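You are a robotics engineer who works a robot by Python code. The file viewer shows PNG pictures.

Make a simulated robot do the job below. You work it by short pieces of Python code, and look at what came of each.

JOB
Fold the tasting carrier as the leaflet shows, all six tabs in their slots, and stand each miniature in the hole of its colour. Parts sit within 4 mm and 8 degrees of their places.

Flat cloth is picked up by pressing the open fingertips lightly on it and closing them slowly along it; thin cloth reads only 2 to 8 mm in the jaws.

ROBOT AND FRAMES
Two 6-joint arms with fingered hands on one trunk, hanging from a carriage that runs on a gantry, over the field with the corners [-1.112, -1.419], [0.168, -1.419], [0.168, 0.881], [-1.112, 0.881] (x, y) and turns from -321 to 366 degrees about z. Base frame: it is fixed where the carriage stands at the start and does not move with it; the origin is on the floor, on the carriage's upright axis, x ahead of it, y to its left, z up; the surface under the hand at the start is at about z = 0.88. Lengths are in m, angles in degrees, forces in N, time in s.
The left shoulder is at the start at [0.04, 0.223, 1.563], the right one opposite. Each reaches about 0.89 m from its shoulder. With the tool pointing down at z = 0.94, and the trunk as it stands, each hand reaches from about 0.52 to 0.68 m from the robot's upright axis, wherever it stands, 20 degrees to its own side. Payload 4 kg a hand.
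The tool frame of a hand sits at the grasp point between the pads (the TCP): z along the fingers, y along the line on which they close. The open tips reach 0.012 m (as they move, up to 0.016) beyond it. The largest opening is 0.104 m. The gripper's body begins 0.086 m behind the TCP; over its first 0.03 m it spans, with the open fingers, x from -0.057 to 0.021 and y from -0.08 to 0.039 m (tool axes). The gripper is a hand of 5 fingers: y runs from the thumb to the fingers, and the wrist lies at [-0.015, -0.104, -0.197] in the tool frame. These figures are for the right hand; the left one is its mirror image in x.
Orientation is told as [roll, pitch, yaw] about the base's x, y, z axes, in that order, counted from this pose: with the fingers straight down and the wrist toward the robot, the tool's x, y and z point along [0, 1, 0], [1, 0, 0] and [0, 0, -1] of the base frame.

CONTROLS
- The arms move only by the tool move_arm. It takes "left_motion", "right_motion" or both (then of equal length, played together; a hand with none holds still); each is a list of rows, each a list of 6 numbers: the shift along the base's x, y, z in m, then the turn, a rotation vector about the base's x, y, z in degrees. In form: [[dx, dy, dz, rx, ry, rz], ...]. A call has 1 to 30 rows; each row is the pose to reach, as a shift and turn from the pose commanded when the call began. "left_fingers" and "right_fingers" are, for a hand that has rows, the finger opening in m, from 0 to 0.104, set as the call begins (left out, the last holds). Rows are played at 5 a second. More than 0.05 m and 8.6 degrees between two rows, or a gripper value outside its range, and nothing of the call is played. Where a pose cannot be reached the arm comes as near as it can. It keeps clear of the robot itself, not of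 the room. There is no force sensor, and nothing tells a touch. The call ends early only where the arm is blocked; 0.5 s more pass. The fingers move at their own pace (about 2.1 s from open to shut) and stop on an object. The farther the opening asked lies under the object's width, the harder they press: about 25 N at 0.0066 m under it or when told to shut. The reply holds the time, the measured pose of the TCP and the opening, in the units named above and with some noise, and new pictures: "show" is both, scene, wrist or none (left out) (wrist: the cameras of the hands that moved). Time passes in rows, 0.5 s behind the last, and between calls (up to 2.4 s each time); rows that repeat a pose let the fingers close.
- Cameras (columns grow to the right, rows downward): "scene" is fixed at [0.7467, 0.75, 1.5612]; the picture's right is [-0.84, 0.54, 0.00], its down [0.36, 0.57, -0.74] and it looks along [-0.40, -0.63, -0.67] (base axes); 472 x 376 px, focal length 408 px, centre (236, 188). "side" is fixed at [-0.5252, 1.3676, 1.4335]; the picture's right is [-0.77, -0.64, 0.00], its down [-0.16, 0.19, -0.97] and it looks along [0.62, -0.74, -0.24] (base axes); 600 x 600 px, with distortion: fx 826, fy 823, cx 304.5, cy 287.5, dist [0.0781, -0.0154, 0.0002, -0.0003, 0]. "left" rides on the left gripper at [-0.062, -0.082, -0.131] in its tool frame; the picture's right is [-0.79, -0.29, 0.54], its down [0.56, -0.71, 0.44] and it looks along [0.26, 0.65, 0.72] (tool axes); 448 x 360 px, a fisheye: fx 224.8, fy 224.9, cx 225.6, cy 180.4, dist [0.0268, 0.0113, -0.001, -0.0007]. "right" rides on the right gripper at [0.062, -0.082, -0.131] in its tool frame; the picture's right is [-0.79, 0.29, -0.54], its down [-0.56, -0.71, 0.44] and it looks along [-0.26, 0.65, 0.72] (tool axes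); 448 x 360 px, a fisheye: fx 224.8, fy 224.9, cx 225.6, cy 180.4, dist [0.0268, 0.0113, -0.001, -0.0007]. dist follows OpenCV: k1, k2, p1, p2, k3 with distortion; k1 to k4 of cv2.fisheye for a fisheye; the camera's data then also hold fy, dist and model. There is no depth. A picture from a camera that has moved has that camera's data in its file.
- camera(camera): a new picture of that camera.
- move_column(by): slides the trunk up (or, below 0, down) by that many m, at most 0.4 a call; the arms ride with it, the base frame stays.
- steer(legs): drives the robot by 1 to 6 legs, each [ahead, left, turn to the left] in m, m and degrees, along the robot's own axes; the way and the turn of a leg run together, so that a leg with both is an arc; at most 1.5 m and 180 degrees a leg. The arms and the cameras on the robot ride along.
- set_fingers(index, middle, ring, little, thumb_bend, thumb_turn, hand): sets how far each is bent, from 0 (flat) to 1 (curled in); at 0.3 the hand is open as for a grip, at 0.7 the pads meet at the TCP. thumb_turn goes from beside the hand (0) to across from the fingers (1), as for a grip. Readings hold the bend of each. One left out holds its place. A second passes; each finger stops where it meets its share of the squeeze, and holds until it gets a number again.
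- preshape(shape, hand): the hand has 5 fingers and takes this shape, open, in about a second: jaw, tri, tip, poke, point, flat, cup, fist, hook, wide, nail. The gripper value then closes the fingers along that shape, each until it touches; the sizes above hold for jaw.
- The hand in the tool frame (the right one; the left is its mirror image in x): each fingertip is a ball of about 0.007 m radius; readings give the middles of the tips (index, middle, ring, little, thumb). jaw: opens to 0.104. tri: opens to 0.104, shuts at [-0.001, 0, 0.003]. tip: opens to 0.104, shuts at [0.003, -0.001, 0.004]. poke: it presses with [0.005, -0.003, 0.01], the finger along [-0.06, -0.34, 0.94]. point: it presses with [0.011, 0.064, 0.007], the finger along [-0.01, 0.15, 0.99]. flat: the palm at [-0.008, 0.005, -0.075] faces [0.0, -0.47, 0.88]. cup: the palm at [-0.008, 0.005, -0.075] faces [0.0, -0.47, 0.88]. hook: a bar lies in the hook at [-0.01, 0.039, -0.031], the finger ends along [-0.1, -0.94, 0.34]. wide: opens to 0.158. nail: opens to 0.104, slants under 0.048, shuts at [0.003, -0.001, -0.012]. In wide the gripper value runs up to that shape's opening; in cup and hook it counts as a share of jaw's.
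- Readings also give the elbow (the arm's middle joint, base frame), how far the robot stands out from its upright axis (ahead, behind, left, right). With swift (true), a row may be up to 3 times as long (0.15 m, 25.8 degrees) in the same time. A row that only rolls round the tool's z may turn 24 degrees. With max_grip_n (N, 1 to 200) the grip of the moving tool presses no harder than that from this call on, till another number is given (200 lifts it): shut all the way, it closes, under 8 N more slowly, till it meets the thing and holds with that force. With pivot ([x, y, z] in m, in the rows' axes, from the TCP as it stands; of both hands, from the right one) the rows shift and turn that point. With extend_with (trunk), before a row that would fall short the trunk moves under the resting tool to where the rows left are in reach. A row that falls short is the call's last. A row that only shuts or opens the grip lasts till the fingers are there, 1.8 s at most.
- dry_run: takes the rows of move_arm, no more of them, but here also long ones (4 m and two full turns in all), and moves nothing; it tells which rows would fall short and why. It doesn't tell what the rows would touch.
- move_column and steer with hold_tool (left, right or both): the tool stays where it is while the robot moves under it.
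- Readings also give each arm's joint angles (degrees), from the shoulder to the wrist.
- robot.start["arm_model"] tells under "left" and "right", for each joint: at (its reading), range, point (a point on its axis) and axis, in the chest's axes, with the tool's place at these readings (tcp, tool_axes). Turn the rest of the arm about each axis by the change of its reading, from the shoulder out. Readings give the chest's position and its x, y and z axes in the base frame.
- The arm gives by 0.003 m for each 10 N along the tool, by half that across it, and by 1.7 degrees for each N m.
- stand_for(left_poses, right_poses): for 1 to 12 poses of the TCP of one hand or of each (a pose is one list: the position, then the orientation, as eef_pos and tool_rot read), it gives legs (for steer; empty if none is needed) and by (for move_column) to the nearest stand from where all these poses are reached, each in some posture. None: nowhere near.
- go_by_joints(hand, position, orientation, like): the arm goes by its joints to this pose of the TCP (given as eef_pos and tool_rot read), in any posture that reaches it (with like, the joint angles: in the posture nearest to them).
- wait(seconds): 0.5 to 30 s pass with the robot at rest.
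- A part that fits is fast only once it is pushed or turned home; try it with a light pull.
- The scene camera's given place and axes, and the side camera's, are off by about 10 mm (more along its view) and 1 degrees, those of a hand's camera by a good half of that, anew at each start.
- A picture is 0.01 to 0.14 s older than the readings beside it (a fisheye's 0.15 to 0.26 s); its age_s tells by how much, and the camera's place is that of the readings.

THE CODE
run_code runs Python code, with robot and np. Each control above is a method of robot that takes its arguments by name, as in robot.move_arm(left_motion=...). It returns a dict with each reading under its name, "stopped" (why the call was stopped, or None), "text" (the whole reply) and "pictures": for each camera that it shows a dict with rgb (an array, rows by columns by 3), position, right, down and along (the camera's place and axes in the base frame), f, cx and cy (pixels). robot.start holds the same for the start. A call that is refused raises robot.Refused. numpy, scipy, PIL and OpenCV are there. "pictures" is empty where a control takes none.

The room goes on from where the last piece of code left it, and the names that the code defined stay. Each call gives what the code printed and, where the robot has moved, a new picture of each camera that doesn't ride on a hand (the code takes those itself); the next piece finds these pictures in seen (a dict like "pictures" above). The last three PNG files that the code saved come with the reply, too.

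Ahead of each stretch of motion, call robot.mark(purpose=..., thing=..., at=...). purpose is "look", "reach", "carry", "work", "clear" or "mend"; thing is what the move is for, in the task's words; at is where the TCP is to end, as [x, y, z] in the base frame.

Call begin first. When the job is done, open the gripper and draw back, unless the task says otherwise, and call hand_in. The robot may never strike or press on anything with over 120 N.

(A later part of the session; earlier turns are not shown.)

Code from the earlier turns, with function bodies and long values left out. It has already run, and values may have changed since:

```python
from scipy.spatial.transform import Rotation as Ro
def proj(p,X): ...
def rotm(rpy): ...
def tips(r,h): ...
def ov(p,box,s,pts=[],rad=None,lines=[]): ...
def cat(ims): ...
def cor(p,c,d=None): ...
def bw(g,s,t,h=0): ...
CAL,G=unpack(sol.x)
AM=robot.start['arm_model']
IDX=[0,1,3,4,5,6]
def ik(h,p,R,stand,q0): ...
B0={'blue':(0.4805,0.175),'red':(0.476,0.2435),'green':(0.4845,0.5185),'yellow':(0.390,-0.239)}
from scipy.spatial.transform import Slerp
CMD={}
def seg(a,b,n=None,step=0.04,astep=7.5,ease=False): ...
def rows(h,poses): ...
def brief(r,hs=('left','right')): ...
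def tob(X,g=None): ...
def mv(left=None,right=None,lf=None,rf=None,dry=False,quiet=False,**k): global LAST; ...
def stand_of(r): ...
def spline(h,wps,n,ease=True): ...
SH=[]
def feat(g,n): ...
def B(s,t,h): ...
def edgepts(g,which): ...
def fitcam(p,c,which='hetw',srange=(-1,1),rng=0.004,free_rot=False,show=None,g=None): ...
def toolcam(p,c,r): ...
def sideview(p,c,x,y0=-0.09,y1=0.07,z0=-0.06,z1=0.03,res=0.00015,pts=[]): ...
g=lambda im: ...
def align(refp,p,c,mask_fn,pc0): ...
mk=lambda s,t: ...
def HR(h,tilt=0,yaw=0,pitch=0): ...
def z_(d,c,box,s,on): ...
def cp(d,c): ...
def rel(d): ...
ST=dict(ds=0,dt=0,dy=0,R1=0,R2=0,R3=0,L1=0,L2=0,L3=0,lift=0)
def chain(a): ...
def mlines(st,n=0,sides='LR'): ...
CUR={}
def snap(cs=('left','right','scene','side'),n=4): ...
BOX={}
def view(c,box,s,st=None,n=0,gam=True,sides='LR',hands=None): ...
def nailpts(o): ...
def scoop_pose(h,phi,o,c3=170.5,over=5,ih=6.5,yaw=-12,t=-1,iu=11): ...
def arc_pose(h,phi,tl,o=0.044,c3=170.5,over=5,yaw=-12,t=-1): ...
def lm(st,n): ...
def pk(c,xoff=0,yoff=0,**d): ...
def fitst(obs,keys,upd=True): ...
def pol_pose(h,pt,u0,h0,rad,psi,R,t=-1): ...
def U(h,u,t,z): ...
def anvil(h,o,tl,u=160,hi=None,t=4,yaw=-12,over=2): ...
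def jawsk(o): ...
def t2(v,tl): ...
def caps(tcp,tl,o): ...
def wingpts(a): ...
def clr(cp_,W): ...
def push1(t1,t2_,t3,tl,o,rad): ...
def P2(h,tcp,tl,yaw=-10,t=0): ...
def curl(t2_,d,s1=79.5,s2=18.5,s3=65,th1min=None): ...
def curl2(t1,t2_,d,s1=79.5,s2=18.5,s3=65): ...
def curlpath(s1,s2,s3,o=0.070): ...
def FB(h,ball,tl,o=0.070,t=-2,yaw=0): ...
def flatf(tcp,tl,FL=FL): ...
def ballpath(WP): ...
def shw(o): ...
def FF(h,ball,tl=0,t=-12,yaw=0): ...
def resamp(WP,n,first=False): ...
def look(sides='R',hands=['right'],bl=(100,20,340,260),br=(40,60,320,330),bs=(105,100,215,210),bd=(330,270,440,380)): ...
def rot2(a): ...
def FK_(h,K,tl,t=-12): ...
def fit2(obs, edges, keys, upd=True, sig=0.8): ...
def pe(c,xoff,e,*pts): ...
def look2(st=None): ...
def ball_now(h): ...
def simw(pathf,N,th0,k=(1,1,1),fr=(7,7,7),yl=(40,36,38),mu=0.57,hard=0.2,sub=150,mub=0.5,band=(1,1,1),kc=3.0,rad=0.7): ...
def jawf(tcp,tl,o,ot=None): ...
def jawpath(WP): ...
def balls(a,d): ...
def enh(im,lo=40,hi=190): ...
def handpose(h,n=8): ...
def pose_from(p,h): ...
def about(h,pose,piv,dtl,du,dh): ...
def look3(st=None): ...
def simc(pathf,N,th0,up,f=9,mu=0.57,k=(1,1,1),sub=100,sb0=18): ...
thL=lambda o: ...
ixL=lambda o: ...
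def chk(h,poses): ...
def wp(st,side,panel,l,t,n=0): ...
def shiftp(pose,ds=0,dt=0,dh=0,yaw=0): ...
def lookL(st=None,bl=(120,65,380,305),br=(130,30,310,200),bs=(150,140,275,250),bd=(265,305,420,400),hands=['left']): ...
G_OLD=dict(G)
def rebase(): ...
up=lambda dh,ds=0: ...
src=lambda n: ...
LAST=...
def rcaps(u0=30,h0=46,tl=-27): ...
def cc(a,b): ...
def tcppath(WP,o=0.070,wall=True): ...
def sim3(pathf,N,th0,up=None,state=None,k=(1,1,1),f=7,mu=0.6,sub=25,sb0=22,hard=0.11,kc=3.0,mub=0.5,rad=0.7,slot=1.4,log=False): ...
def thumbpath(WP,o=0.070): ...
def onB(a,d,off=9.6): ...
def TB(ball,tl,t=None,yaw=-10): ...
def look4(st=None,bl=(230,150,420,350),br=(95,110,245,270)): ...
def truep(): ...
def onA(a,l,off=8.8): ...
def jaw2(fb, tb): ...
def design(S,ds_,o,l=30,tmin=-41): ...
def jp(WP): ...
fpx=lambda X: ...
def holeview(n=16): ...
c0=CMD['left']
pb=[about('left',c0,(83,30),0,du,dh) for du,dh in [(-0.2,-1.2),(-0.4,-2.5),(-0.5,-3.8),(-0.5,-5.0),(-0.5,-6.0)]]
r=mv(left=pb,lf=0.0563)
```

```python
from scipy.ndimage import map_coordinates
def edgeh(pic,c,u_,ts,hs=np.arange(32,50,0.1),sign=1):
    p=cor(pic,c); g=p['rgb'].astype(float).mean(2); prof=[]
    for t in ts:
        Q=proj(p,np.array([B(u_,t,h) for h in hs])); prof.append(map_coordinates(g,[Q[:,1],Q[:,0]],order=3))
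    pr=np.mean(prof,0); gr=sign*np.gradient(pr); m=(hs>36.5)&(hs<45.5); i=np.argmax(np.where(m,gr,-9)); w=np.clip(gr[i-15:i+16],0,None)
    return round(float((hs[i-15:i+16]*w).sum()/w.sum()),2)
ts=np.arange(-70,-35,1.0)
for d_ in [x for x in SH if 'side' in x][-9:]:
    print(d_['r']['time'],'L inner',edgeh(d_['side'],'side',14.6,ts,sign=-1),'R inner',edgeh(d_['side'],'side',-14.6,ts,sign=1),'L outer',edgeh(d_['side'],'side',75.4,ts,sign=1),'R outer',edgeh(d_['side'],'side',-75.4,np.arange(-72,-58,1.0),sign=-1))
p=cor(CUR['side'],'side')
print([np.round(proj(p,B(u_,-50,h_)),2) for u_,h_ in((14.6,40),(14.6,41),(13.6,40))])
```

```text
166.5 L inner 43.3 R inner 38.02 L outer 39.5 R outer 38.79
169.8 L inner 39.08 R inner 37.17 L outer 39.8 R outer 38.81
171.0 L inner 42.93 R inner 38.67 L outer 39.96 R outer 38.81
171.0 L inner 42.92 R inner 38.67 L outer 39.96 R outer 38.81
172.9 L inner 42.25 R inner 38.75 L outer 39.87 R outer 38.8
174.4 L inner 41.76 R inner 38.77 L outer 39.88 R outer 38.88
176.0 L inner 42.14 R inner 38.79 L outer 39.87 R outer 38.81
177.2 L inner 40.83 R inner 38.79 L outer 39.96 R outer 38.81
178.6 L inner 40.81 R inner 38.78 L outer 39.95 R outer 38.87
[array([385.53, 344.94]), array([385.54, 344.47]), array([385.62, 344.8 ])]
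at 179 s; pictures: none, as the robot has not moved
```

```python
Gnow=dict(G); G.update(G_OLD)
def Bo(s,t,h): return bw(G_OLD,(s+8.9)/1000,(t+2.9)/1000,h/1000)
Bsave=B; B=Bo
try:
    fr=[x for x in SH if 'side' in x and 80<x['r']['time']<104]
    for d_ in fr:
        r_=d_['r']
        print(r_['time'],'R inner',edgeh(d_['side'],'side',-14.6,ts,sign=1),'R outer',edgeh(d_['side'],'side',-75.4,np.arange(-72,-58,1.0),sign=-1),r_['right_opening'],np.round(tob(np.array(r_['right_eef_pos']),G_OLD)*1000,1))
finally:
    B=Bsave; G.update(Gnow)
ims=[enh(ov(x['side'],(385,320,425,365),11),50,210) for x in fr[-4:]]; cat(ims).save('a.png')
ims=[enh(ov(x['right'],(140,150,230,240),5),40,190) for x in fr[-4:]]; cat(ims).save('b.png')
print([x['r']['time'] for x in fr[-4:]])
```

```text
80.9 R inner 38.73 R outer 40.88 0.0 [-110.5   -8.4   36.5]
80.9 R inner 38.69 R outer 40.88 0.0 [-110.5   -8.4   36.5]
83.3 R inner 43.47 R outer 40.78 0.096 [-110.5   -8.8   19.5]
85.5 R inner 41.51 R outer 39.4 0.096 [-86.2  -9.2  -5.7]
88.1 R inner 43.7 R outer 45.8 0.0982 [-87.7  -1.7  79.6]
92.5 R inner 36.6 R outer 39.02 0.0546 [-38.9  -5.6  32. ]
95.3 R inner 44.52 R outer 39.21 0.0589 [-38.1  -5.3  24.4]
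96.8 R inner 40.6 R outer 38.91 0.0588 [-36.6  -4.5  15.9]
98.7 R inner 40.04 R outer 38.81 0.0556 [-36.1  -3.9  14. ]
100.7 R inner 40.04 R outer 38.9 0.0726 [-36.3  -5.8  13.6]
[95.3, 96.8, 98.7, 100.7]
at 179 s; pictures: a.png, b.png
```

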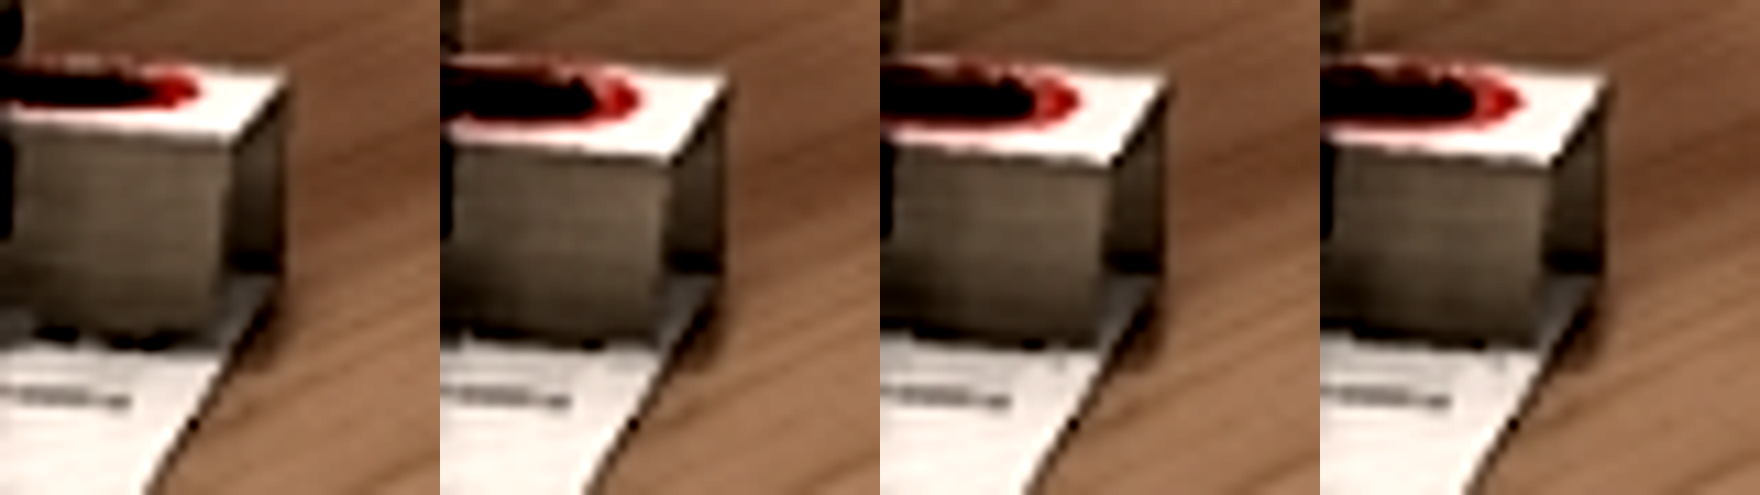

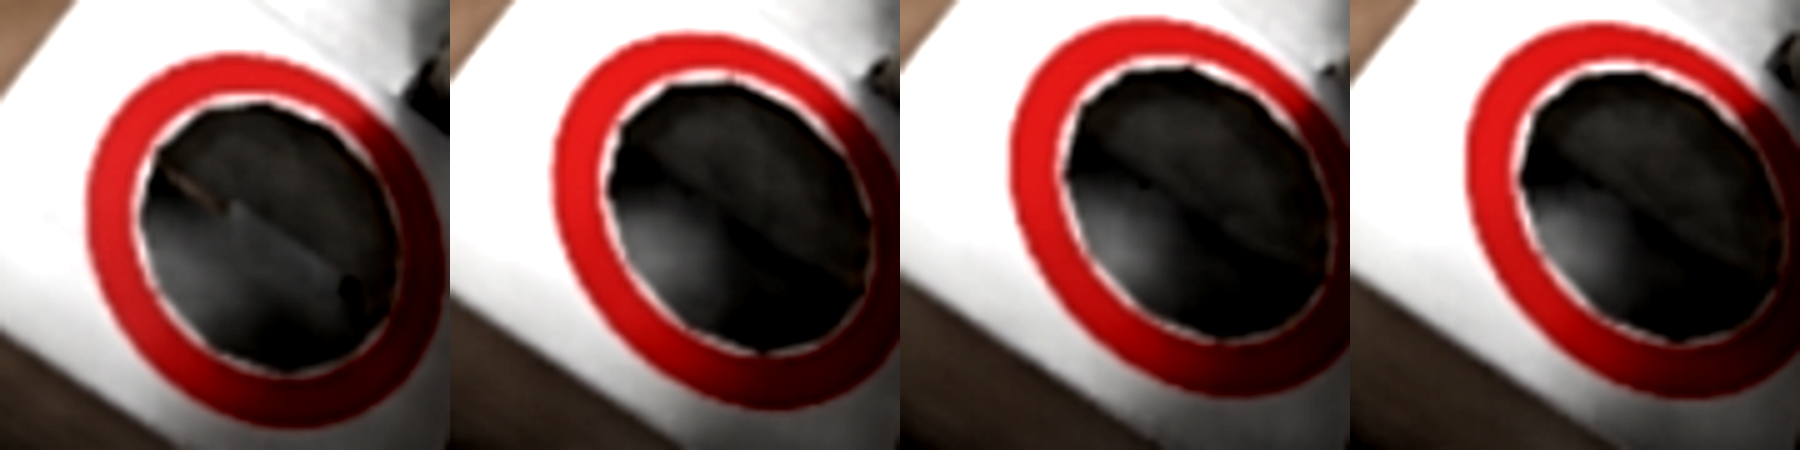

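```python
c0=CMD['left']
pb=[about('left',c0,(83,20),dt_,du,dh) for dt_,du,dh in [(0,0,0.5),(-0.3,0.1,2),(-0.8,0.2,4),(-1.3,0.3,6)]]
robot.mark(purpose='clear',thing='left tube: let go to check that the tabs hold',at=[float(v) for v in pb[-1][0]])
r=mv(left=pb,lf=0.068); print(r['left_fingertips'])
holeview()
def heights():
    s_=CUR['side']; o=ST['ds']
    print('L inner',edgeh(s_,'side',o+14.6,ts,sign=-1),'R inner',edgeh(s_,'side',o-14.6,ts,sign=1),'L outer',edgeh(s_,'side',o+75.4,ts,sign=1),'R outer',edgeh(s_,'side',o-75.4,np.arange(-72,-58,1.0),sign=-1))
heights()
```

```text
t 180.7 stopped None chest [-0.045, -0.2151, 1.4518]
  ! left joints allow a turn about the tool's z of: [30.0, -40.0]
left stz [47.1 -8.7 22.1] err [-1.1 -0.7 -2.1] [0.1 0.2 0.1] open 0.067 jaw [0.44, 0.43, 0.44, 0.42, 0.45, 0.99] q [28.0, -6.2, 0.0, 62.6, 31.1, -88.2, -86.1]
   tips [[6.1, -16.7, 17.9], [3.9, 1.6, 16.8], [5.8, 20.9, 21.2], [3.9, 43.7, 34.5], [86.2, -9.6, 20.1]]
[[-0.0081, 0.041, 0.0039], [0.0102, 0.0433, 0.0049], [0.0295, 0.0414, 0.0005], [0.0522, 0.0432, -0.0128], [-0.0009, -0.0391, 0.0024]]
L inner 41.21 R inner 39.15 L outer 40.25 R outer 39.08
at 181 s; pictures: scene, side, a.png, b.png
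```

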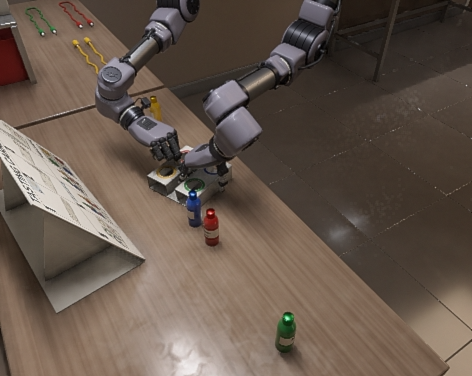

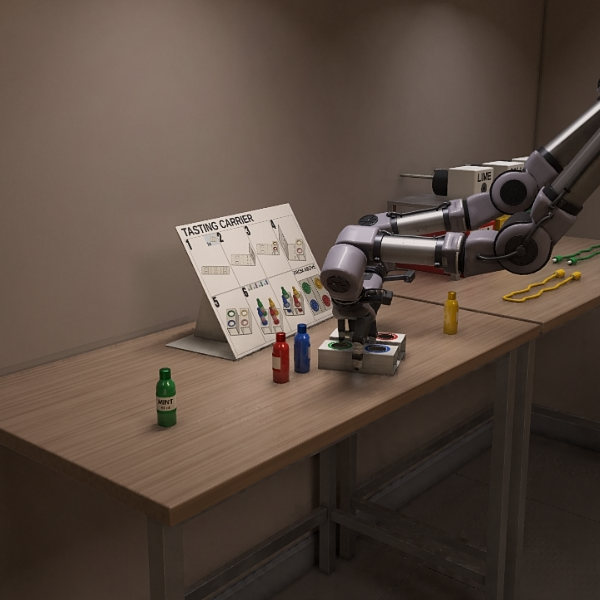

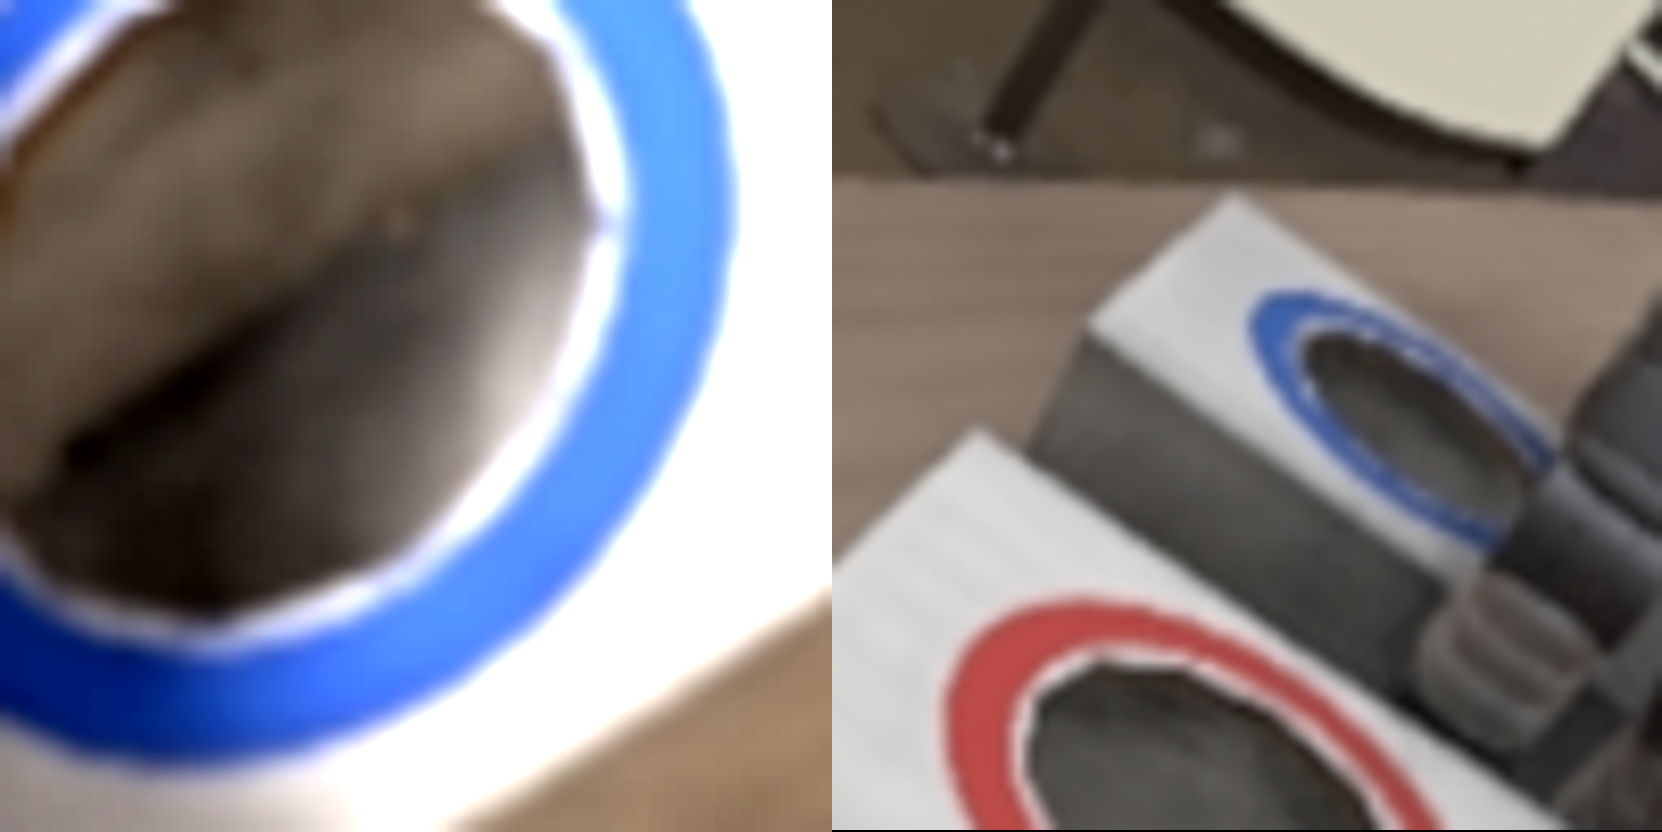

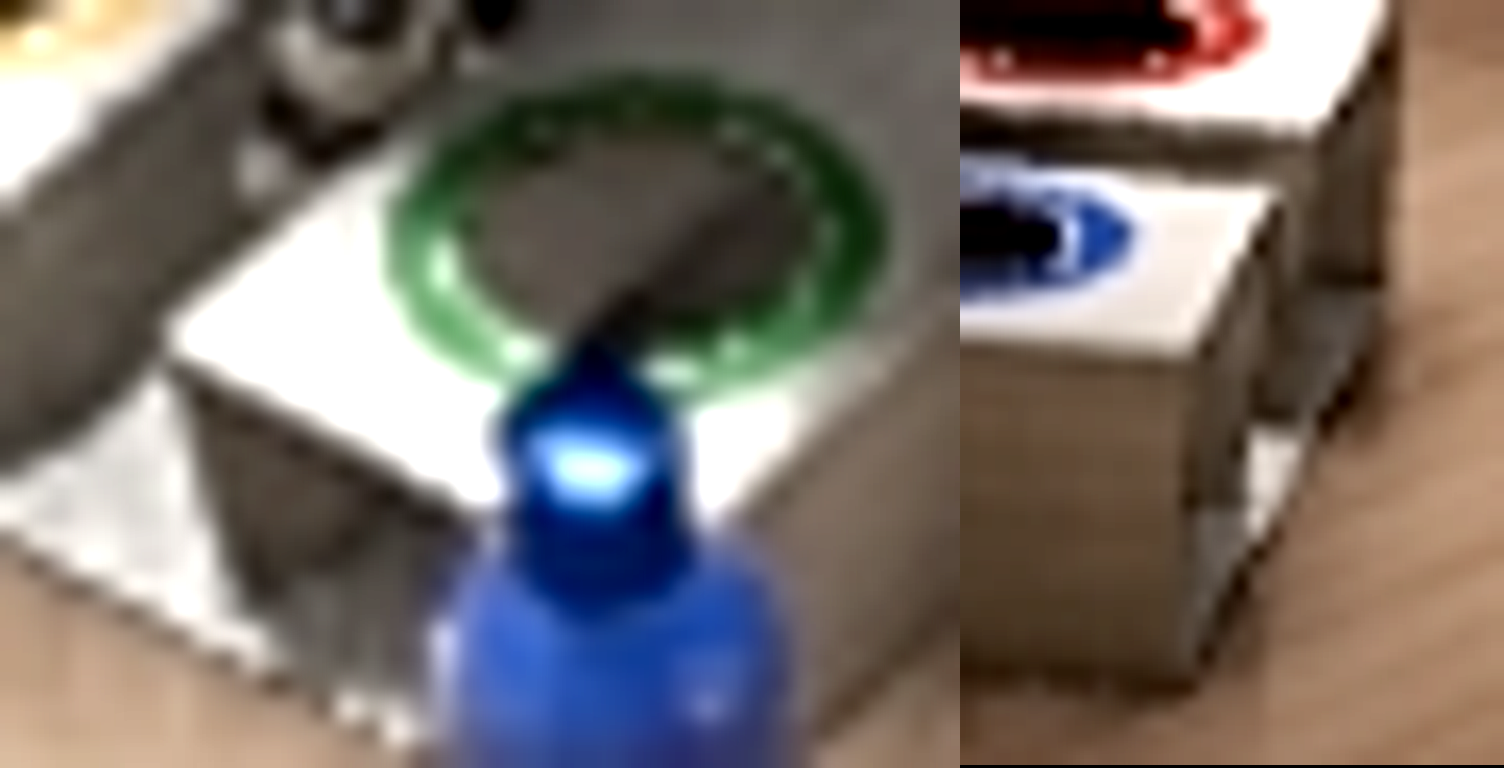

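```python
print(B0)
print([l for l in LAST['text'].split('\n') if l.startswith(('robot x','stands','chest','trunk'))])
ZT=G['z']-0.0028; print(ZT,tob(np.r_[G_OLD['cx'],G_OLD['cy'],G['z']])*1000,np.degrees(G['yaw']-G_OLD['yaw']))
def top(xy,z,yaw,pitch=0): return (np.array([xy[0],xy[1],z]),rotm([0,0,yaw]))
def reach(h,poses):
    t=robot.dry_run(**{h+'_motion':rows(h,poses)})['text'].split('\n')[0]; return 'ok' if 'every row' in t else t[:190]
SL=-45
HOLE=lambda c,o=0:B(o+{'yellow':-45,'red':-45,'green':45,'blue':45}[c],{'yellow':38,'red':-38,'green':38,'blue':-38}[c],0)
for yaw in(0,25,45,65,85,105):
    print('yellow',yaw,'|',reach('right',[shiftp(CMD['right'],0,0,60),top(B0['yellow'],ZT+0.16,yaw),top(B0['yellow'],ZT+0.088,yaw)]),'|',reach('right',[shiftp(CMD['right'],0,0,60),top(HOLE('yellow',SL),ZT+0.16,yaw),top(HOLE('yellow',SL),ZT+0.09,yaw)]))
```

```text
{'blue': (0.4805, 0.175), 'red': (0.476, 0.2435), 'green': (0.4845, 0.5185), 'yellow': (0.39, -0.239)}
['trunk travel left (down, up): [-0.626, 0.174]', 'robot x, y, heading: [-0.0403, -0.2154, 22.2]', 'stands out: [0.608, 0.094, 0.284, 0.286]', 'chest position: [-0.045, -0.2151, 1.4518]', 'chest axes: [[0.9262, 0.3771, 0.0005], [-0.3771, 0.9262, 0.0004], [-0.0003, -0.0006, 1.0]]']
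0.8790712143972658 [-65.55050151  -3.49615967   0.        ] 1.1305252012730178
yellow 0 | right hand would fall short: row 2, 3 (row 2: the arm would meet the robot's body; short by 0.196 m and 85.0 degrees; the last pose is in reach with the trunk moved by 0.05 m; with extend_wi | right hand would fall short: row 2, 3 (row 2: the arm would meet the robot's body; short by 0.066 m and 95.0 degrees; the last pose is in reach with the trunk moved by 0.15 m; with extend_wi
yellow 25 | right hand would fall short: row 2, 3 (row 2: the arm would meet the robot's body; short by 0.16 m and 55.0 degrees; the last pose is in reach with the trunk moved by -0.15 m; with extend_wi | right hand would fall short: row 2, 3 (row 2: the arm would meet the robot's body; short by 0.062 m and 71.0 degrees; the last pose is in reach with the trunk moved by 0.15 m; with extend_wi
yellow 45 | right hand would fall short: row 2, 3 (row 2: the arm would meet the robot's body; short by 0.054 m and 15.0 degrees; another posture of the arm reaches the last pose; with extend_with the r | right hand would fall short: row 2, 3 (row 2: the arm would meet the robot's body; short by 0.058 m and 52.0 degrees; no clear posture reaches the last pose from here; it does with the tool 
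yellow 65 | ok | right hand would fall short: row 2, 3 (row 2: the arm would meet the robot's body; short by 0.05 m and 33.0 degrees; another posture of the arm reaches the last pose; with extend_with the ro
yellow 85 | ok | right hand would fall short: row 2, 3 (row 2: the arm would meet the robot's body; short by 0.03 m and 15.0 degrees; another posture of the arm reaches the last pose; with extend_with the ro
yellow 105 | ok | ok
at 181 s; pictures: scene, side
```

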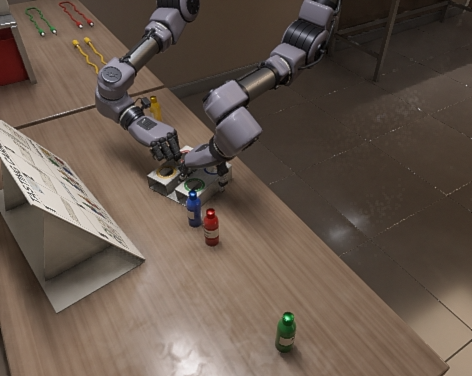

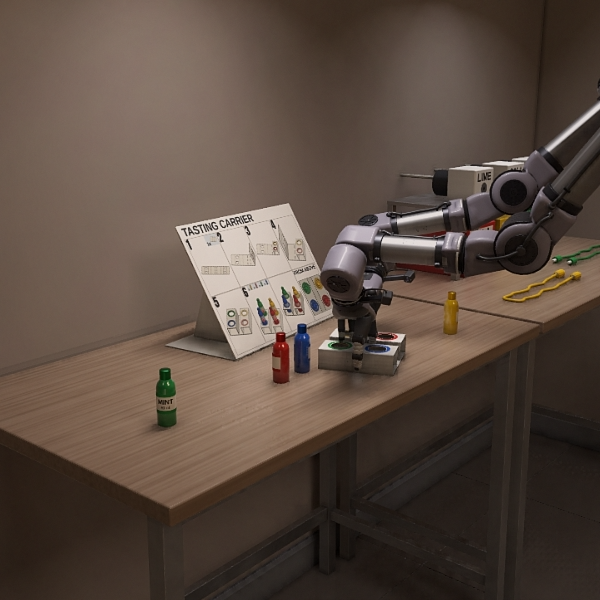

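```python
print(IDX,[ (j['range']) for j in robot.start['arm_model']['left']['joints']] if 'joints' in robot.start['arm_model']['left'] else robot.start['arm_model']['left'].keys())
def chk(h,poses,stand=None,q=None):
    stand=stand or stand_of(LAST); q=q if q is not None else LAST[h+'_joint angles']; out=[]; a=CMD[h]
    for b in poses:
        for p,R in seg(a,b,step=0.06,astep=15): q,e,mg=ik(h,p,R,stand,q)
        a=b; out.append((np.round(q[IDX]).astype(int).tolist(),round(float(e),1)))
    return out
for yaw in(75,90,105):
    print('Y',yaw,chk('right',[top(B0['yellow'],ZT+0.15,yaw),top(B0['yellow'],ZT+0.09,yaw),top(HOLE('yellow',SL),ZT+0.15,yaw),top(HOLE('yellow',SL),ZT+0.09,yaw)]))
for yaw in(-70,-50,-30,-10,10):
    print('R',yaw,chk('left',[top(B0['red'],ZT+0.16,yaw),top(B0['red'],ZT+0.09,yaw),top(HOLE('red',SL),ZT+0.15,yaw),top(HOLE('red',SL),ZT+0.09,yaw)]))
```

```text
[0, 1, 3, 4, 5, 6] dict_keys(['at', 'range', 'point', 'axis', 'slides', 'tcp', 'tool_axes'])
Y 75 [([-3, 0, 127, 29, -98, -42], 0.0), ([-6, 0, 118, 29, -88, -48], 0.0), ([27, -23, 81, 6, -83, -46], 0.0), ([26, -21, 72, 8, -74, -49], 0.0)]
Y 90 [([0, 4, 123, 39, -103, -51], 0.0), ([-2, 3, 115, 37, -95, -58], 0.0), ([31, -20, 76, 15, -89, -58], 0.0), ([30, -18, 67, 17, -80, -61], 0.0)]
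Y 105 [([5, 6, 119, 46, -111, -61], 0.0), ([2, 4, 111, 42, -103, -69], 0.0), ([36, -17, 69, 21, -95, -70], 0.0), ([36, -16, 58, 23, -85, -74], 0.0)]
R -70 [([66, 5, 18, 38, -87, -100], 10.1), ([60, 5, 18, 39, -79, -103], 27.4), ([68, -19, 2, 33, -80, -85], 75.1), ([63, -18, 2, 33, -73, -89], 57.6)]
R -50 [([52, 6, 46, 39, -88, -75], 0.0), ([59, 5, 18, 41, -71, -88], 5.1), ([68, -20, 2, 30, -73, -67], 99.4), ([62, -19, 2, 31, -65, -72], 81.5)]
R -30 [([42, 5, 63, 33, -82, -52], 0.0), ([43, 4, 48, 35, -71, -60], 0.0), ([19, -23, 91, 15, -89, -47], 49.4), ([16, -23, 84, 13, -79, -51], 37.6)]
R -10 [([36, 2, 72, 21, -76, -32], 0.0), ([35, 2, 60, 23, -65, -37], 0.0), ([16, -23, 94, 11, -83, -32], 71.8), ([13, -23, 86, 9, -72, -35], 59.7)]
R 10 [([32, -3, 75, 5, -72, -12], 0.0), ([31, -2, 65, 6, -60, -13], 0.0), ([15, -23, 94, 5, -79, -15], 96.2), ([12, -23, 85, 3, -67, -17], 83.9)]
at 181 s; pictures: none, as the robot has not moved
```

```python
print(np.array(AM['left']['range'])[IDX].tolist())
SL=-38
def pl6(p): return [float(v) for v in p[0]]+[float(v) for v in Ro.from_matrix(p[1]).as_euler('xyz',degrees=True)*0]
def LP(xy,z,yaw): return [float(xy[0]),float(xy[1]),float(z),0.,0.,float(yaw)]
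for yw in(-20,-35):
    lp=[LP(B0['red'],ZT+0.09,yw),LP(B0['red'],ZT+0.16,yw),LP(HOLE('red',SL),ZT+0.15,yw-10),LP(HOLE('red',SL),ZT+0.09,yw-10),LP(B0['green'],ZT+0.09,yw+30),LP(B0['green'],ZT+0.16,yw+30),LP(HOLE('green',SL),ZT+0.21,yw),LP(HOLE('green',SL),ZT+0.09,yw),LP(B0['blue'],ZT+0.09,yw),LP(HOLE('blue',SL),ZT+0.15,yw),LP(HOLE('blue',SL),ZT+0.09,yw)]
    print(yw,robot.stand_for(left_poses=lp)['text'])
def marg(h,xy,z,stand,yaws):
    best=(-99,None,None); sg=1 if h=='left' else -1
    for yw in yaws:
        q,e,mg=ik(h,np.array([xy[0],xy[1],z]),rotm([0,0,yw]),stand,[35,0,0,70,25,-80,-45])
        m=min(mg,(q[3]-25)/2)-e*5
        if m>best[0]: best=(round(float(m),1),yw,np.round(q[IDX]).astype(int).tolist())
    return best
res=[]
for x in(-0.045,0.0,0.04):
  for y,hd in[(-0.215,0),(-0.215,10),(-0.15,-5),(-0.15,5),(-0.08,-10),(-0.08,0),(0,-15),(0,-25)]:
    sd=(x,y,hd,1.452)
    m=[marg('left',B0['green'],ZT+0.09,sd,(0,25,45)),marg('left',HOLE('red',SL),ZT+0.15,sd,(-60,-40,-20)),marg('left',HOLE('blue',SL),ZT+0.15,sd,(-60,-40))]
    res.append((min(v[0] for v in m),sd,m))
for r_ in sorted(res,key=lambda r:-r[0])[:10]: print(r_)
```

```text
[[-66.0, 170.0], [-23.0, 147.0], [2.0, 144.0], [-164.0, 164.0], [-115.0, 115.0], [-172.0, 172.0]]
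-20 legs: [[0.15, 0.0, 0.0], [0.0, 0.0, -15.0]]
by: 0.0
-35 legs: [[0.2238, -0.0086, 0.0], [0.0, 0.0, -15.0]]
by: 0.0
(14.8, (-0.045, -0.15, -5, 1.452), [(16.0, 45, [15, 43, 57, 19, -49, 38]), (14.8, -60, [8, -8, 114, 22, -99, -48]), (21.5, -60, [-1, 13, 123, 41, -93, -39])])
(12.3, (0.04, -0.215, 0, 1.452), [(16.3, 45, [11, 47, 58, 29, -45, 30]), (13.2, -40, [-7, -10, 129, 15, -94, -39]), (12.3, -60, [-14, 30, 132, 54, -83, -36])])
(12.1, (0.0, -0.15, -5, 1.452), [(22.2, 45, [1, 48, 69, 23, -49, 47]), (12.1, -60, [1, -11, 122, 20, -101, -49]), (13.7, -60, [-9, 14, 130, 41, -92, -37])])
(9.5, (0.0, -0.215, 0, 1.452), [(9.5, 45, [25, 42, 44, 25, -44, 22]), (14.7, -40, [-1, -8, 123, 16, -94, -37]), (18.8, -60, [-6, 24, 125, 52, -88, -39])])
(7.5, (0.04, -0.15, -5, 1.452), [(26.4, 45, [-12, 55, 78, 25, -46, 57]), (9.1, -60, [-5, -14, 128, 18, -102, -52]), (7.5, -60, [-16, 16, 136, 41, -90, -36])])
(6.5, (-0.045, -0.08, -10, 1.452), [(25.9, 25, [-7, 53, 77, 33, -43, 36]), (6.5, -60, [7, -17, 114, 12, -96, -48]), (18.8, -60, [-2, 1, 125, 29, -96, -39])])
(5.7, (0.04, -0.215, 10, 1.452), [(9.6, 45, [32, 33, 44, 17, -46, 16]), (5.7, -60, [4, -17, 118, 18, -108, -63]), (15.7, -40, [-5, 1, 128, 28, -96, -40])])
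(2.0, (-0.045, -0.15, 5, 1.452), [(8.7, 45, [35, 29, 42, 8, -47, 26]), (2.0, -60, [14, -21, 104, 12, -100, -59]), (12.2, -40, [4, -11, 117, 15, -95, -42])])
(1.4, (0.0, -0.08, -10, 1.452), [(30.4, 45, [-17, 54, 86, 19, -51, 70]), (1.4, -60, [0, -22, 121, 8, -98, -52]), (11.6, -60, [-9, -1, 132, 27, -97, -41])])
(-12.9, (0.0, -0.215, 10, 1.452), [(-12.9, 45, [53, 29, 13, 12, -33, 9]), (6.8, -60, [10, -16, 110, 19, -106, -61]), (18.5, -40, [1, -1, 121, 26, -97, -41])])
at 181 s; pictures: scene, side
```

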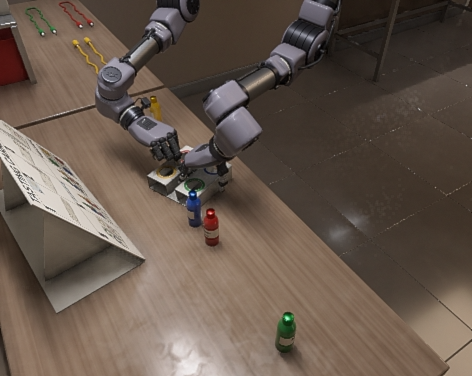

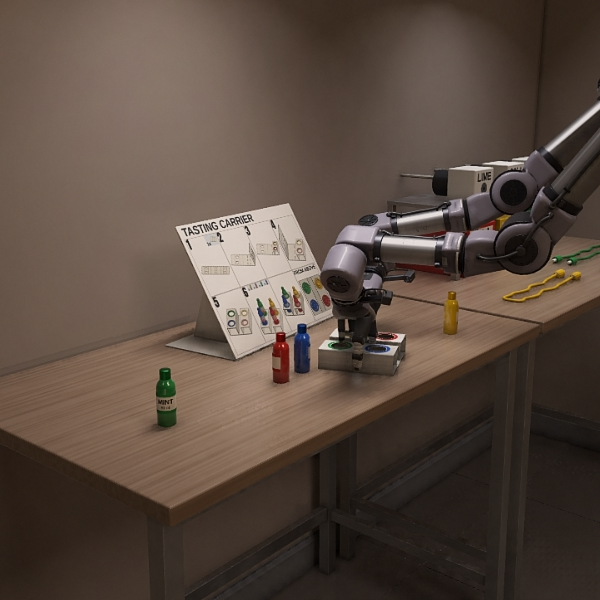

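```python
cl=CMD['left']; cr=CMD['right']
pl=[shiftp(cl,ds,0,0.8) for ds in(-0.5,-0.5,-4,-12,-21,-30,-37,-40)]
preY=top(B0['yellow'],ZT+0.155,92)
mid=(B(-140,-62,150),Slerp([0,1],Ro.from_matrix([cr[1],preY[1]]))(0.55).as_matrix())
pr=[shiftp(cr,-1,0,14),shiftp(cr,-8,-2,42)]
sv=CMD['right']; CMD['right']=pr[-1]; pr+=spline('right',[mid,preY],8,ease=False); CMD['right']=sv
print([np.round(tob(p)*1000).tolist() for p,R in pr])
d=mv(left=pl,right=pr,dry=True)
if d['text'].count('every row')>=1 and 'fall short' not in d['text']:
    robot.mark(purpose='carry',thing='finished carrier: slide it back toward its first place (left hand); the right hand goes to the yellow miniature',at=[float(v) for v in pl[-1][0]])
    r=mv(left=pl,right=pr,lf=0.062)
    ST.update(L1=90,L2=89,L3=91,ds=-38)
    snap(n=8); heights()
    a=view('side',(330,285,480,395),6,ST); b=view('scene',(120,85,240,215),6,ST); cat([a,b]).save('a.png')
    c=view('right',(0,0,448,360),2,ST); e=view('left',(160,30,420,330),2.4,ST); cat([c,e]).save('b.png')
```

```text
[[-39.0, 4.0, 59.0], [-46.0, 2.0, 87.0], [-70.0, -14.0, 107.0], [-94.0, -30.0, 125.0], [-118.0, -47.0, 140.0], [-143.0, -64.0, 151.0], [-169.0, -84.0, 156.0], [-196.0, -104.0, 157.0], [-223.0, -125.0, 155.0], [-250.0, -147.0, 152.0]]
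every row is in reach
left fingertips at the last pose, as now bent (base frame): [[0.424, 0.01, 0.901], [0.442, 0.016, 0.9], [0.459, 0.026, 0.905], [0.481, 0.033, 0.918], [0.4, 0.088, 0.903]]
right fingertips at the last pose, as now bent (base frame): [[0.385, -0.241, 1.03], [0.4, -0.243, 1.08], [0.416, -0.246, 1.088], [0.432, -0.248, 1.095], [0.384, -0.243, 1.074]]
t 183.3 stopped None chest [-0.0451, -0.2155, 1.4518]
  ! left joints allow a turn about the tool's z of: [30.0, -20.0]
  ! right joints allow a turn about the tool's z of: [40.0, -20.0]
left stz [ 6.7 -8.6 23.1] err [-1.6 -0.6 -1.9] [-0.1 -0.   0.1] open 0.0614 jaw [0.47, 0.46, 0.46, 0.46, 0.46, 0.99] q [28.6, -10.5, 0.0, 60.8, 27.5, -86.0, -84.9]
   tips [[-31.6, -17.9, 18.6], [-31.8, 1.9, 17.6], [-31.7, 21.0, 22.5], [-32.4, 42.5, 34.8], [45.8, -9.3, 20.5]]
right stz [-250.4 -146.6  151. ] err [ 0.  -0.1 -1.2] [ 0.2 -0.2  0.1] open 0.0 poke [0.71, 0.93, 0.95, 0.96, 1.0, 1.0] q [1.1, 5.0, 0.0, 123.2, 40.9, -104.4, -51.7]
   tips [[-250.4, -151.4, 148.3], [-257.9, -138.8, 198.1], [-266.8, -124.7, 205.9], [-275.8, -111.7, 214.2], [-251.1, -153.9, 192.4]]
L inner 41.21 R inner 38.85 L outer 40.07 R outer 39.1
at 183 s; pictures: scene, side, a.png, b.png
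```

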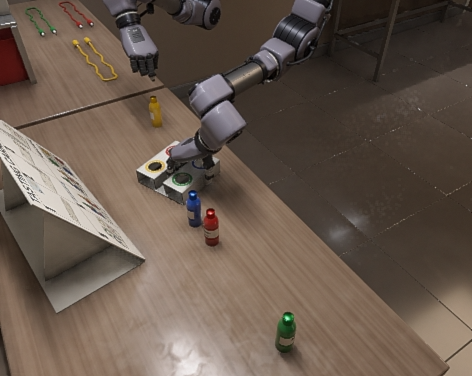

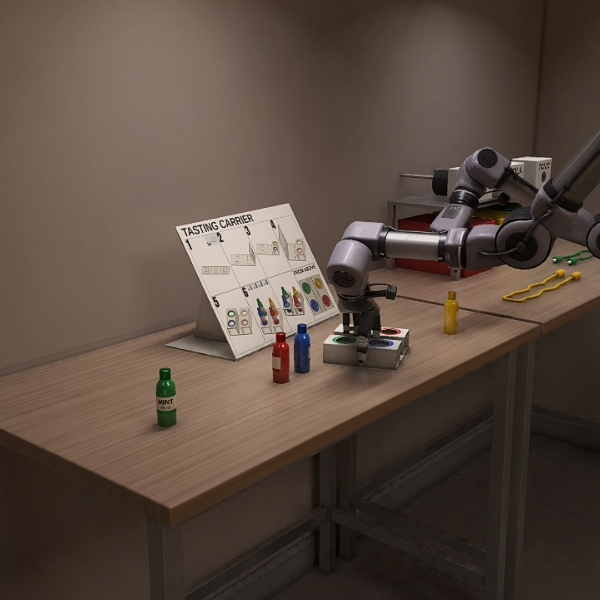

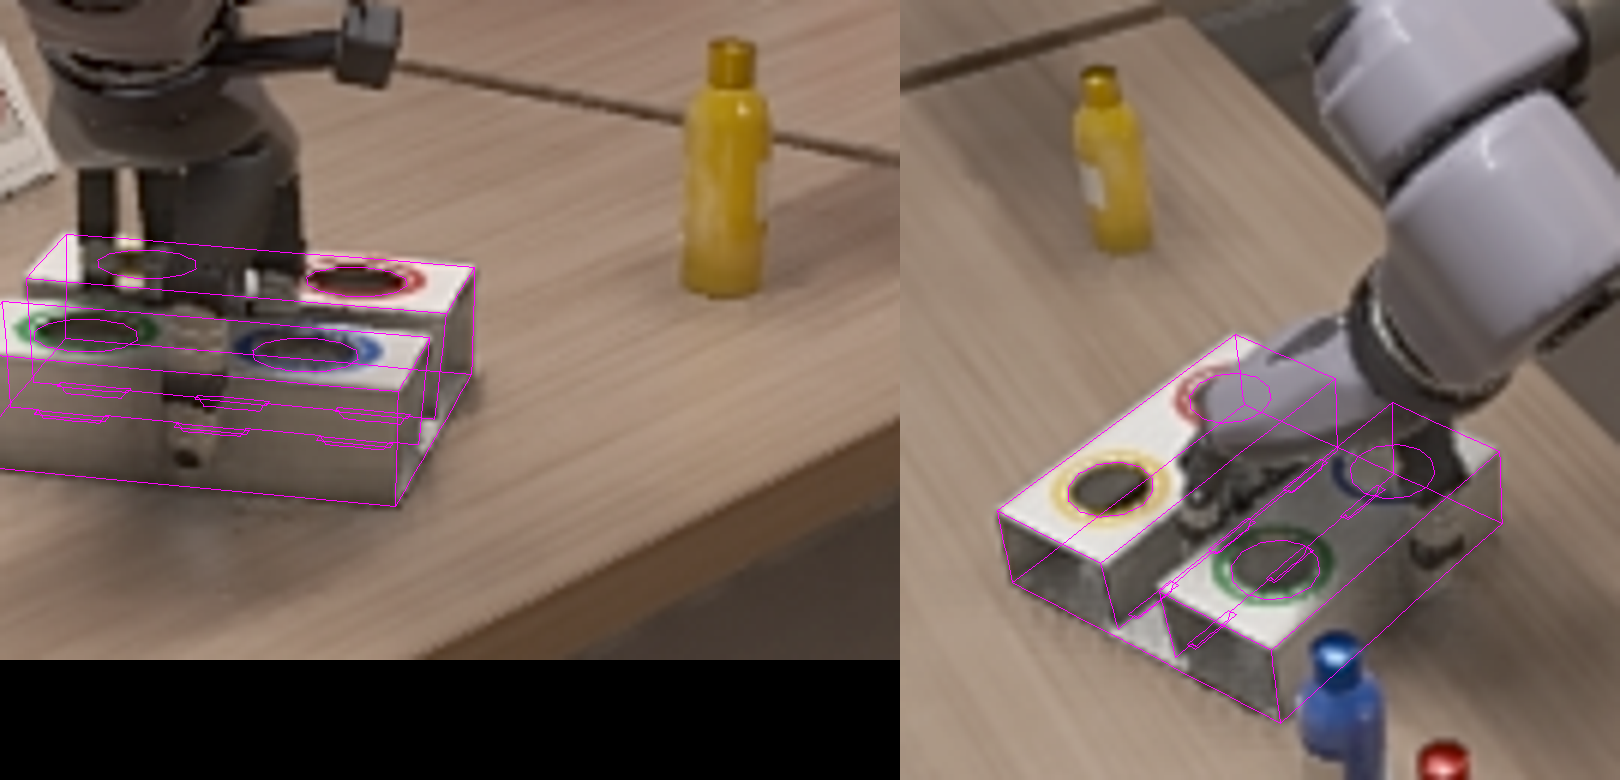

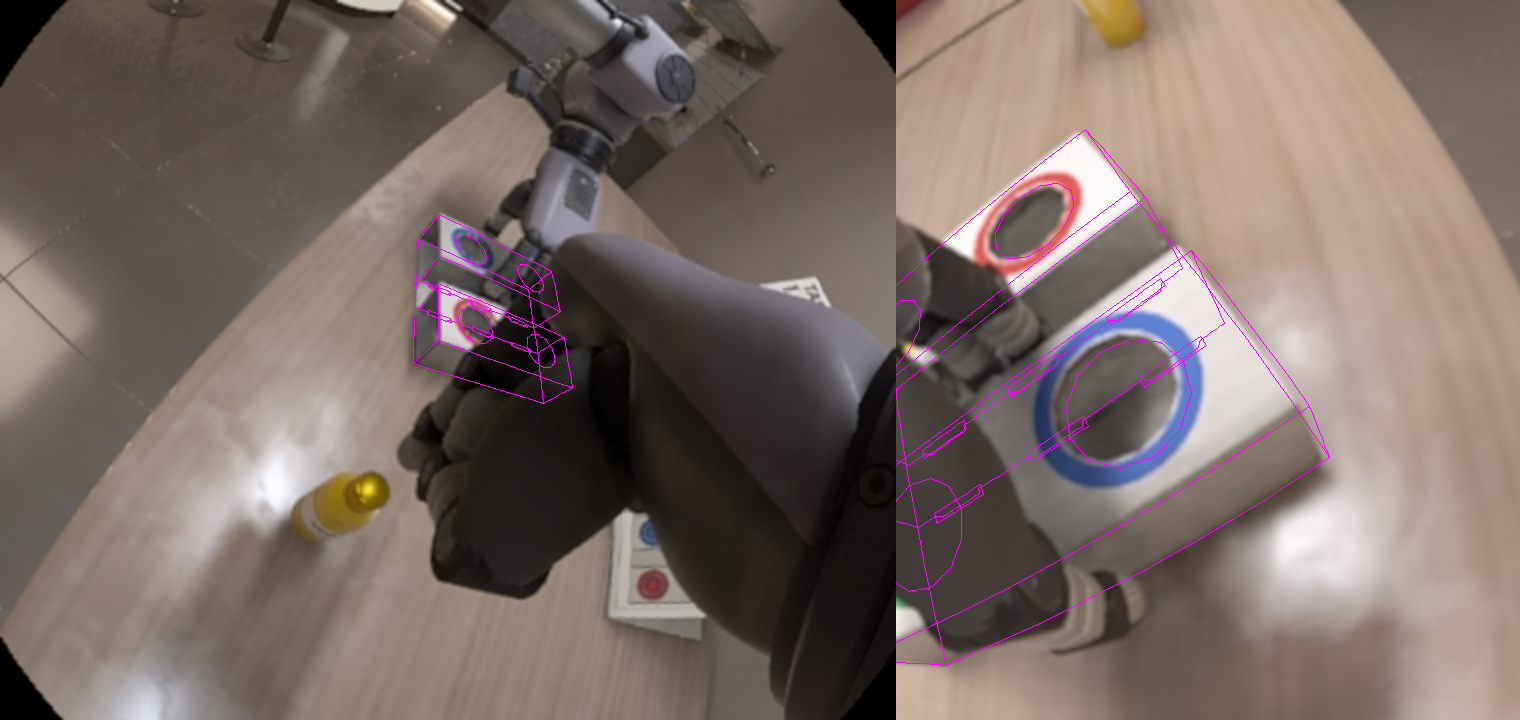

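```python
ST.update(ds=-38.5); 
CO=np.array([1.6,0.0])
FBL=lambda u_,h_,tl=0: FB('left',np.array([u_,h_])+CO,tl,0.074,-8)
up_=[FBL(1,30),FBL(2,46,-1),FBL(9,56,-2),FBL(19,56,-2)]
prs_=[FBL(22,51,-2),FBL(22,47.5,-2),FBL(22,45.5,-2),FBL(22,45.5,-2)]
preR=top(B0['red'],ZT+0.155,-32)
sv=CMD['left']; CMD['left']=FBL(23,60,-2)
midR=(B(70,40,140),Slerp([0,1],Ro.from_matrix([CMD['left'][1],preR[1]]))(0.5).as_matrix())
go=[CMD['left']]+spline('left',[FBL(34,100,-2),midR,preR],8,ease=False); CMD['left']=sv
print([np.round(tob(p)*1000).tolist() for p,R in up_+prs_+go])
d=robot.dry_run(left_motion=rows('left',up_+prs_+go)); print(d['text'])
if 'every row' in d['text']:
    robot.mark(purpose='work',thing="press the left tube's tabs fully home from above",at=[float(v) for v in prs_[-1][0]])
    r=mv(left=up_+prs_,lf=0.074)
    snap(('side',),n=8); heights()
    a=enh(view('side',(345,315,425,380),12,None),40,220); a.save('a.png')
```

```text
[[8.0, -8.0, 35.0], [9.0, -8.0, 50.0], [16.0, -8.0, 60.0], [26.0, -8.0, 60.0], [29.0, -8.0, 55.0], [29.0, -8.0, 51.0], [29.0, -8.0, 49.0], [29.0, -8.0, 49.0], [30.0, -8.0, 64.0], [39.0, -9.0, 96.0], [47.0, -2.0, 119.0], [55.0, 14.0, 132.0], [66.0, 34.0, 139.0], [83.0, 56.0, 143.0], [105.0, 79.0, 147.0], [131.0, 101.0, 150.0], [158.0, 124.0, 152.0]]
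every row is in reach
left fingertips at the last pose, as now bent (base frame): [[0.505, 0.214, 1.028], [0.515, 0.23, 1.027], [0.525, 0.246, 1.032], [0.537, 0.264, 1.044], [0.444, 0.262, 1.029]]
t 185.2 stopped None chest [-0.0451, -0.2156, 1.4519]
  ! left joints allow a turn about the tool's z of: [40.0, -30.0]
left stz [27.  -7.2 50.9] err [-1.9  0.8  1.8] [-0.4 -0.2  0. ] open 0.0743 jaw [0.42, 0.41, 0.42, 0.43, 0.41, 0.99] q [27.5, -7.6, 0.0, 67.8, 32.6, -91.8, -83.3]
   tips [[-17.7, -16.4, 48.3], [-18.1, 2.4, 50.1], [-16.8, 22.9, 53.2], [-15.8, 44.3, 66.2], [72.5, -7.4, 45.5]]
L inner 40.11 R inner 38.99 L outer 40.7 R outer 39.48
at 185 s; pictures: scene, side, a.png
```

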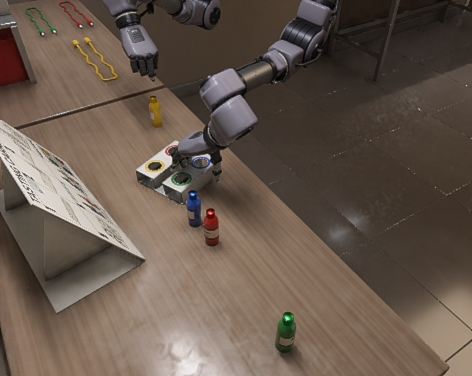

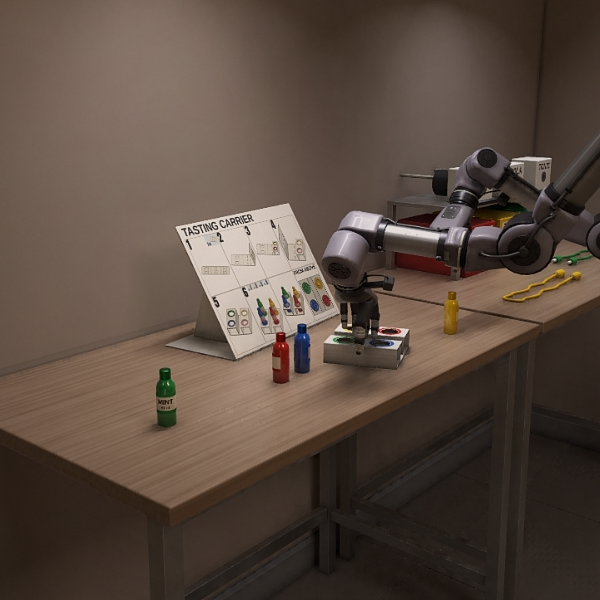

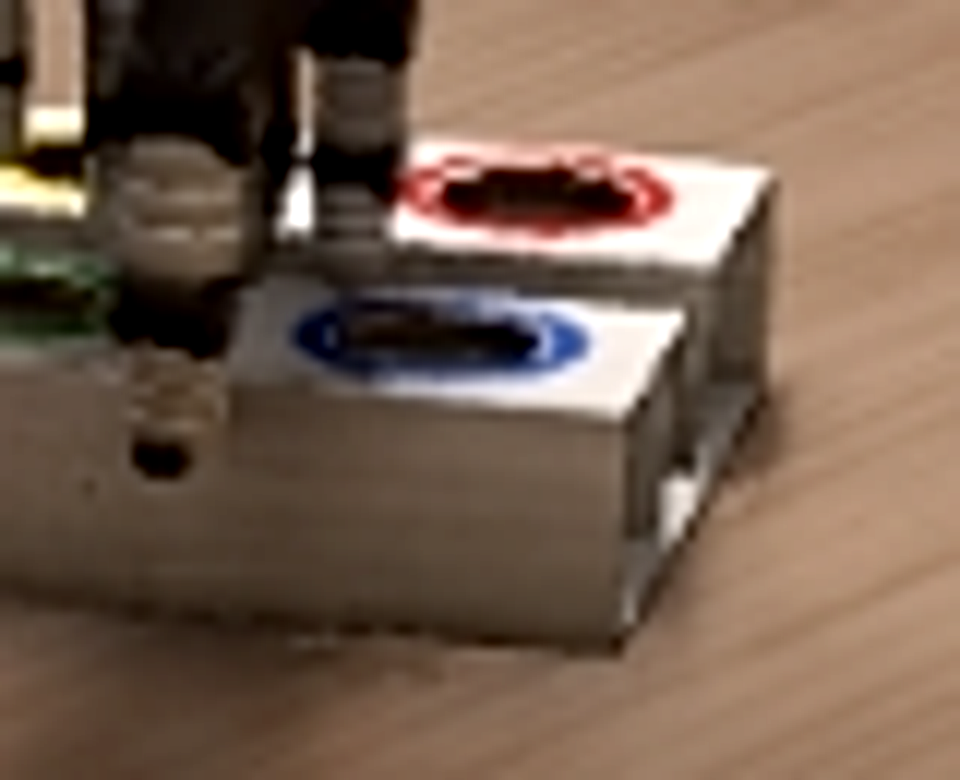

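```python
robot.mark(purpose='reach',thing='red miniature (left hand waits above it)',at=[float(v) for v in preR[0]])
r=mv(left=go)
robot.mark(purpose='reach',thing='yellow miniature',at=[B0['yellow'][0],B0['yellow'][1],float(ZT+0.09)])
r=robot.preshape(shape='tri',hand='right'); LAST=r; brief(r,['right']); print(r['right_fingertips'])
snap(n=10); ST.update(L2=90,L3=90); heights()
def bline(xy,z0=None):
    z0=ZT if z0 is None else z0; an=np.linspace(0,2*np.pi,25)
    return [np.c_[xy[0]+r_*np.cos(an),xy[1]+r_*np.sin(an),np.full(25,z0+z_)] for r_,z_ in((0.0155,0),(0.009,0.095),(0.009,0.077))]
def vb(c,X,half,s,lines=[],hands=None):
    p=dict(cor(CUR[c],c)); p['rgb']=(255*(p['rgb']/255.)**0.75).astype(np.uint8); q=np.round(proj(p,np.asarray(X))).astype(int)
    box=(q[0]-half,q[1]-half,q[0]+half,q[1]+half); BOX[c]=(box,s)
    return ov(p,box,s,[] if not hands else np.vstack([tips(LAST,h) for h in hands]),0.007,lines=lines)
Xy=np.r_[B0['yellow'],ZT+0.05]; L_=bline(B0['yellow'])
cat([vb('right',Xy,40,8,L_),vb('side',Xy,32,10,L_),vb('scene',Xy,26,12,L_)]).save('a.png')
Xc=B(-38,0,25); cat([vb('side',Xc,55,8.5),vb('scene',Xc,48,9.5)]).save('b.png')
cat([vb('right',Xc,60,7.5),vb('left',Xc,70,6.4)]).save('c.png'); print(BOX)
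```

```text
t 188.0 stopped None chest [-0.0451, -0.2156, 1.4518]
  ! left joints allow a turn about the tool's z of: [20.0, -140.0]
left stz [155.8 123.4 150.6] err [-2.5 -0.4 -1.6] [0.1 0.  0.1] open 0.0733 jaw [0.42, 0.42, 0.42, 0.43, 0.41, 0.99] q [42.7, 4.5, 0.0, 60.2, 33.8, -81.7, -55.1]
   tips [[114.0, 141.2, 146.0], [125.7, 155.7, 146.5], [137.0, 173.1, 151.0], [149.4, 190.5, 164.1], [193.3, 97.2, 147.2]]
t 188.9 stopped None chest [-0.0452, -0.2156, 1.4518]
right stz [-250.3 -148.7  151.8] err [ 0.2 -2.1 -0.4] [ 0.2 -0.2  0.1] open 0.0964 tri [0.32, 0.34, 0.95, 0.96, 0.14, 0.98] q [1.1, 4.8, 0.0, 123.3, 40.7, -104.6, -51.8]
   tips [[-194.7, -138.9, 148.5], [-203.0, -120.0, 148.0], [-266.7, -126.7, 206.7], [-275.7, -113.7, 215.0], [-303.4, -169.5, 149.5]]
[[0.0111, 0.0553, 0.0035], [-0.0095, 0.0544, 0.0041], [-0.0266, -0.0072, -0.0548], [-0.042, -0.0108, -0.0631], [0.0001, -0.0571, 0.0021]]
L inner 40.21 R inner 38.96 L outer 40.67 R outer 39.41
{'side': ((np.int64(312), np.int64(287), np.int64(422), np.int64(397)), 8.5), 'scene': ((np.int64(131), np.int64(121), np.int64(227), np.int64(217)), 9.5), 'left': ((np.int64(311), np.int64(43), np.int64(451), np.int64(183)), 6.4), 'right': ((np.int64(188), np.int64(93), np.int64(308), np.int64(213)), 7.5)}
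at 202 s; pictures: scene, side, a.png, b.png, c.png
```

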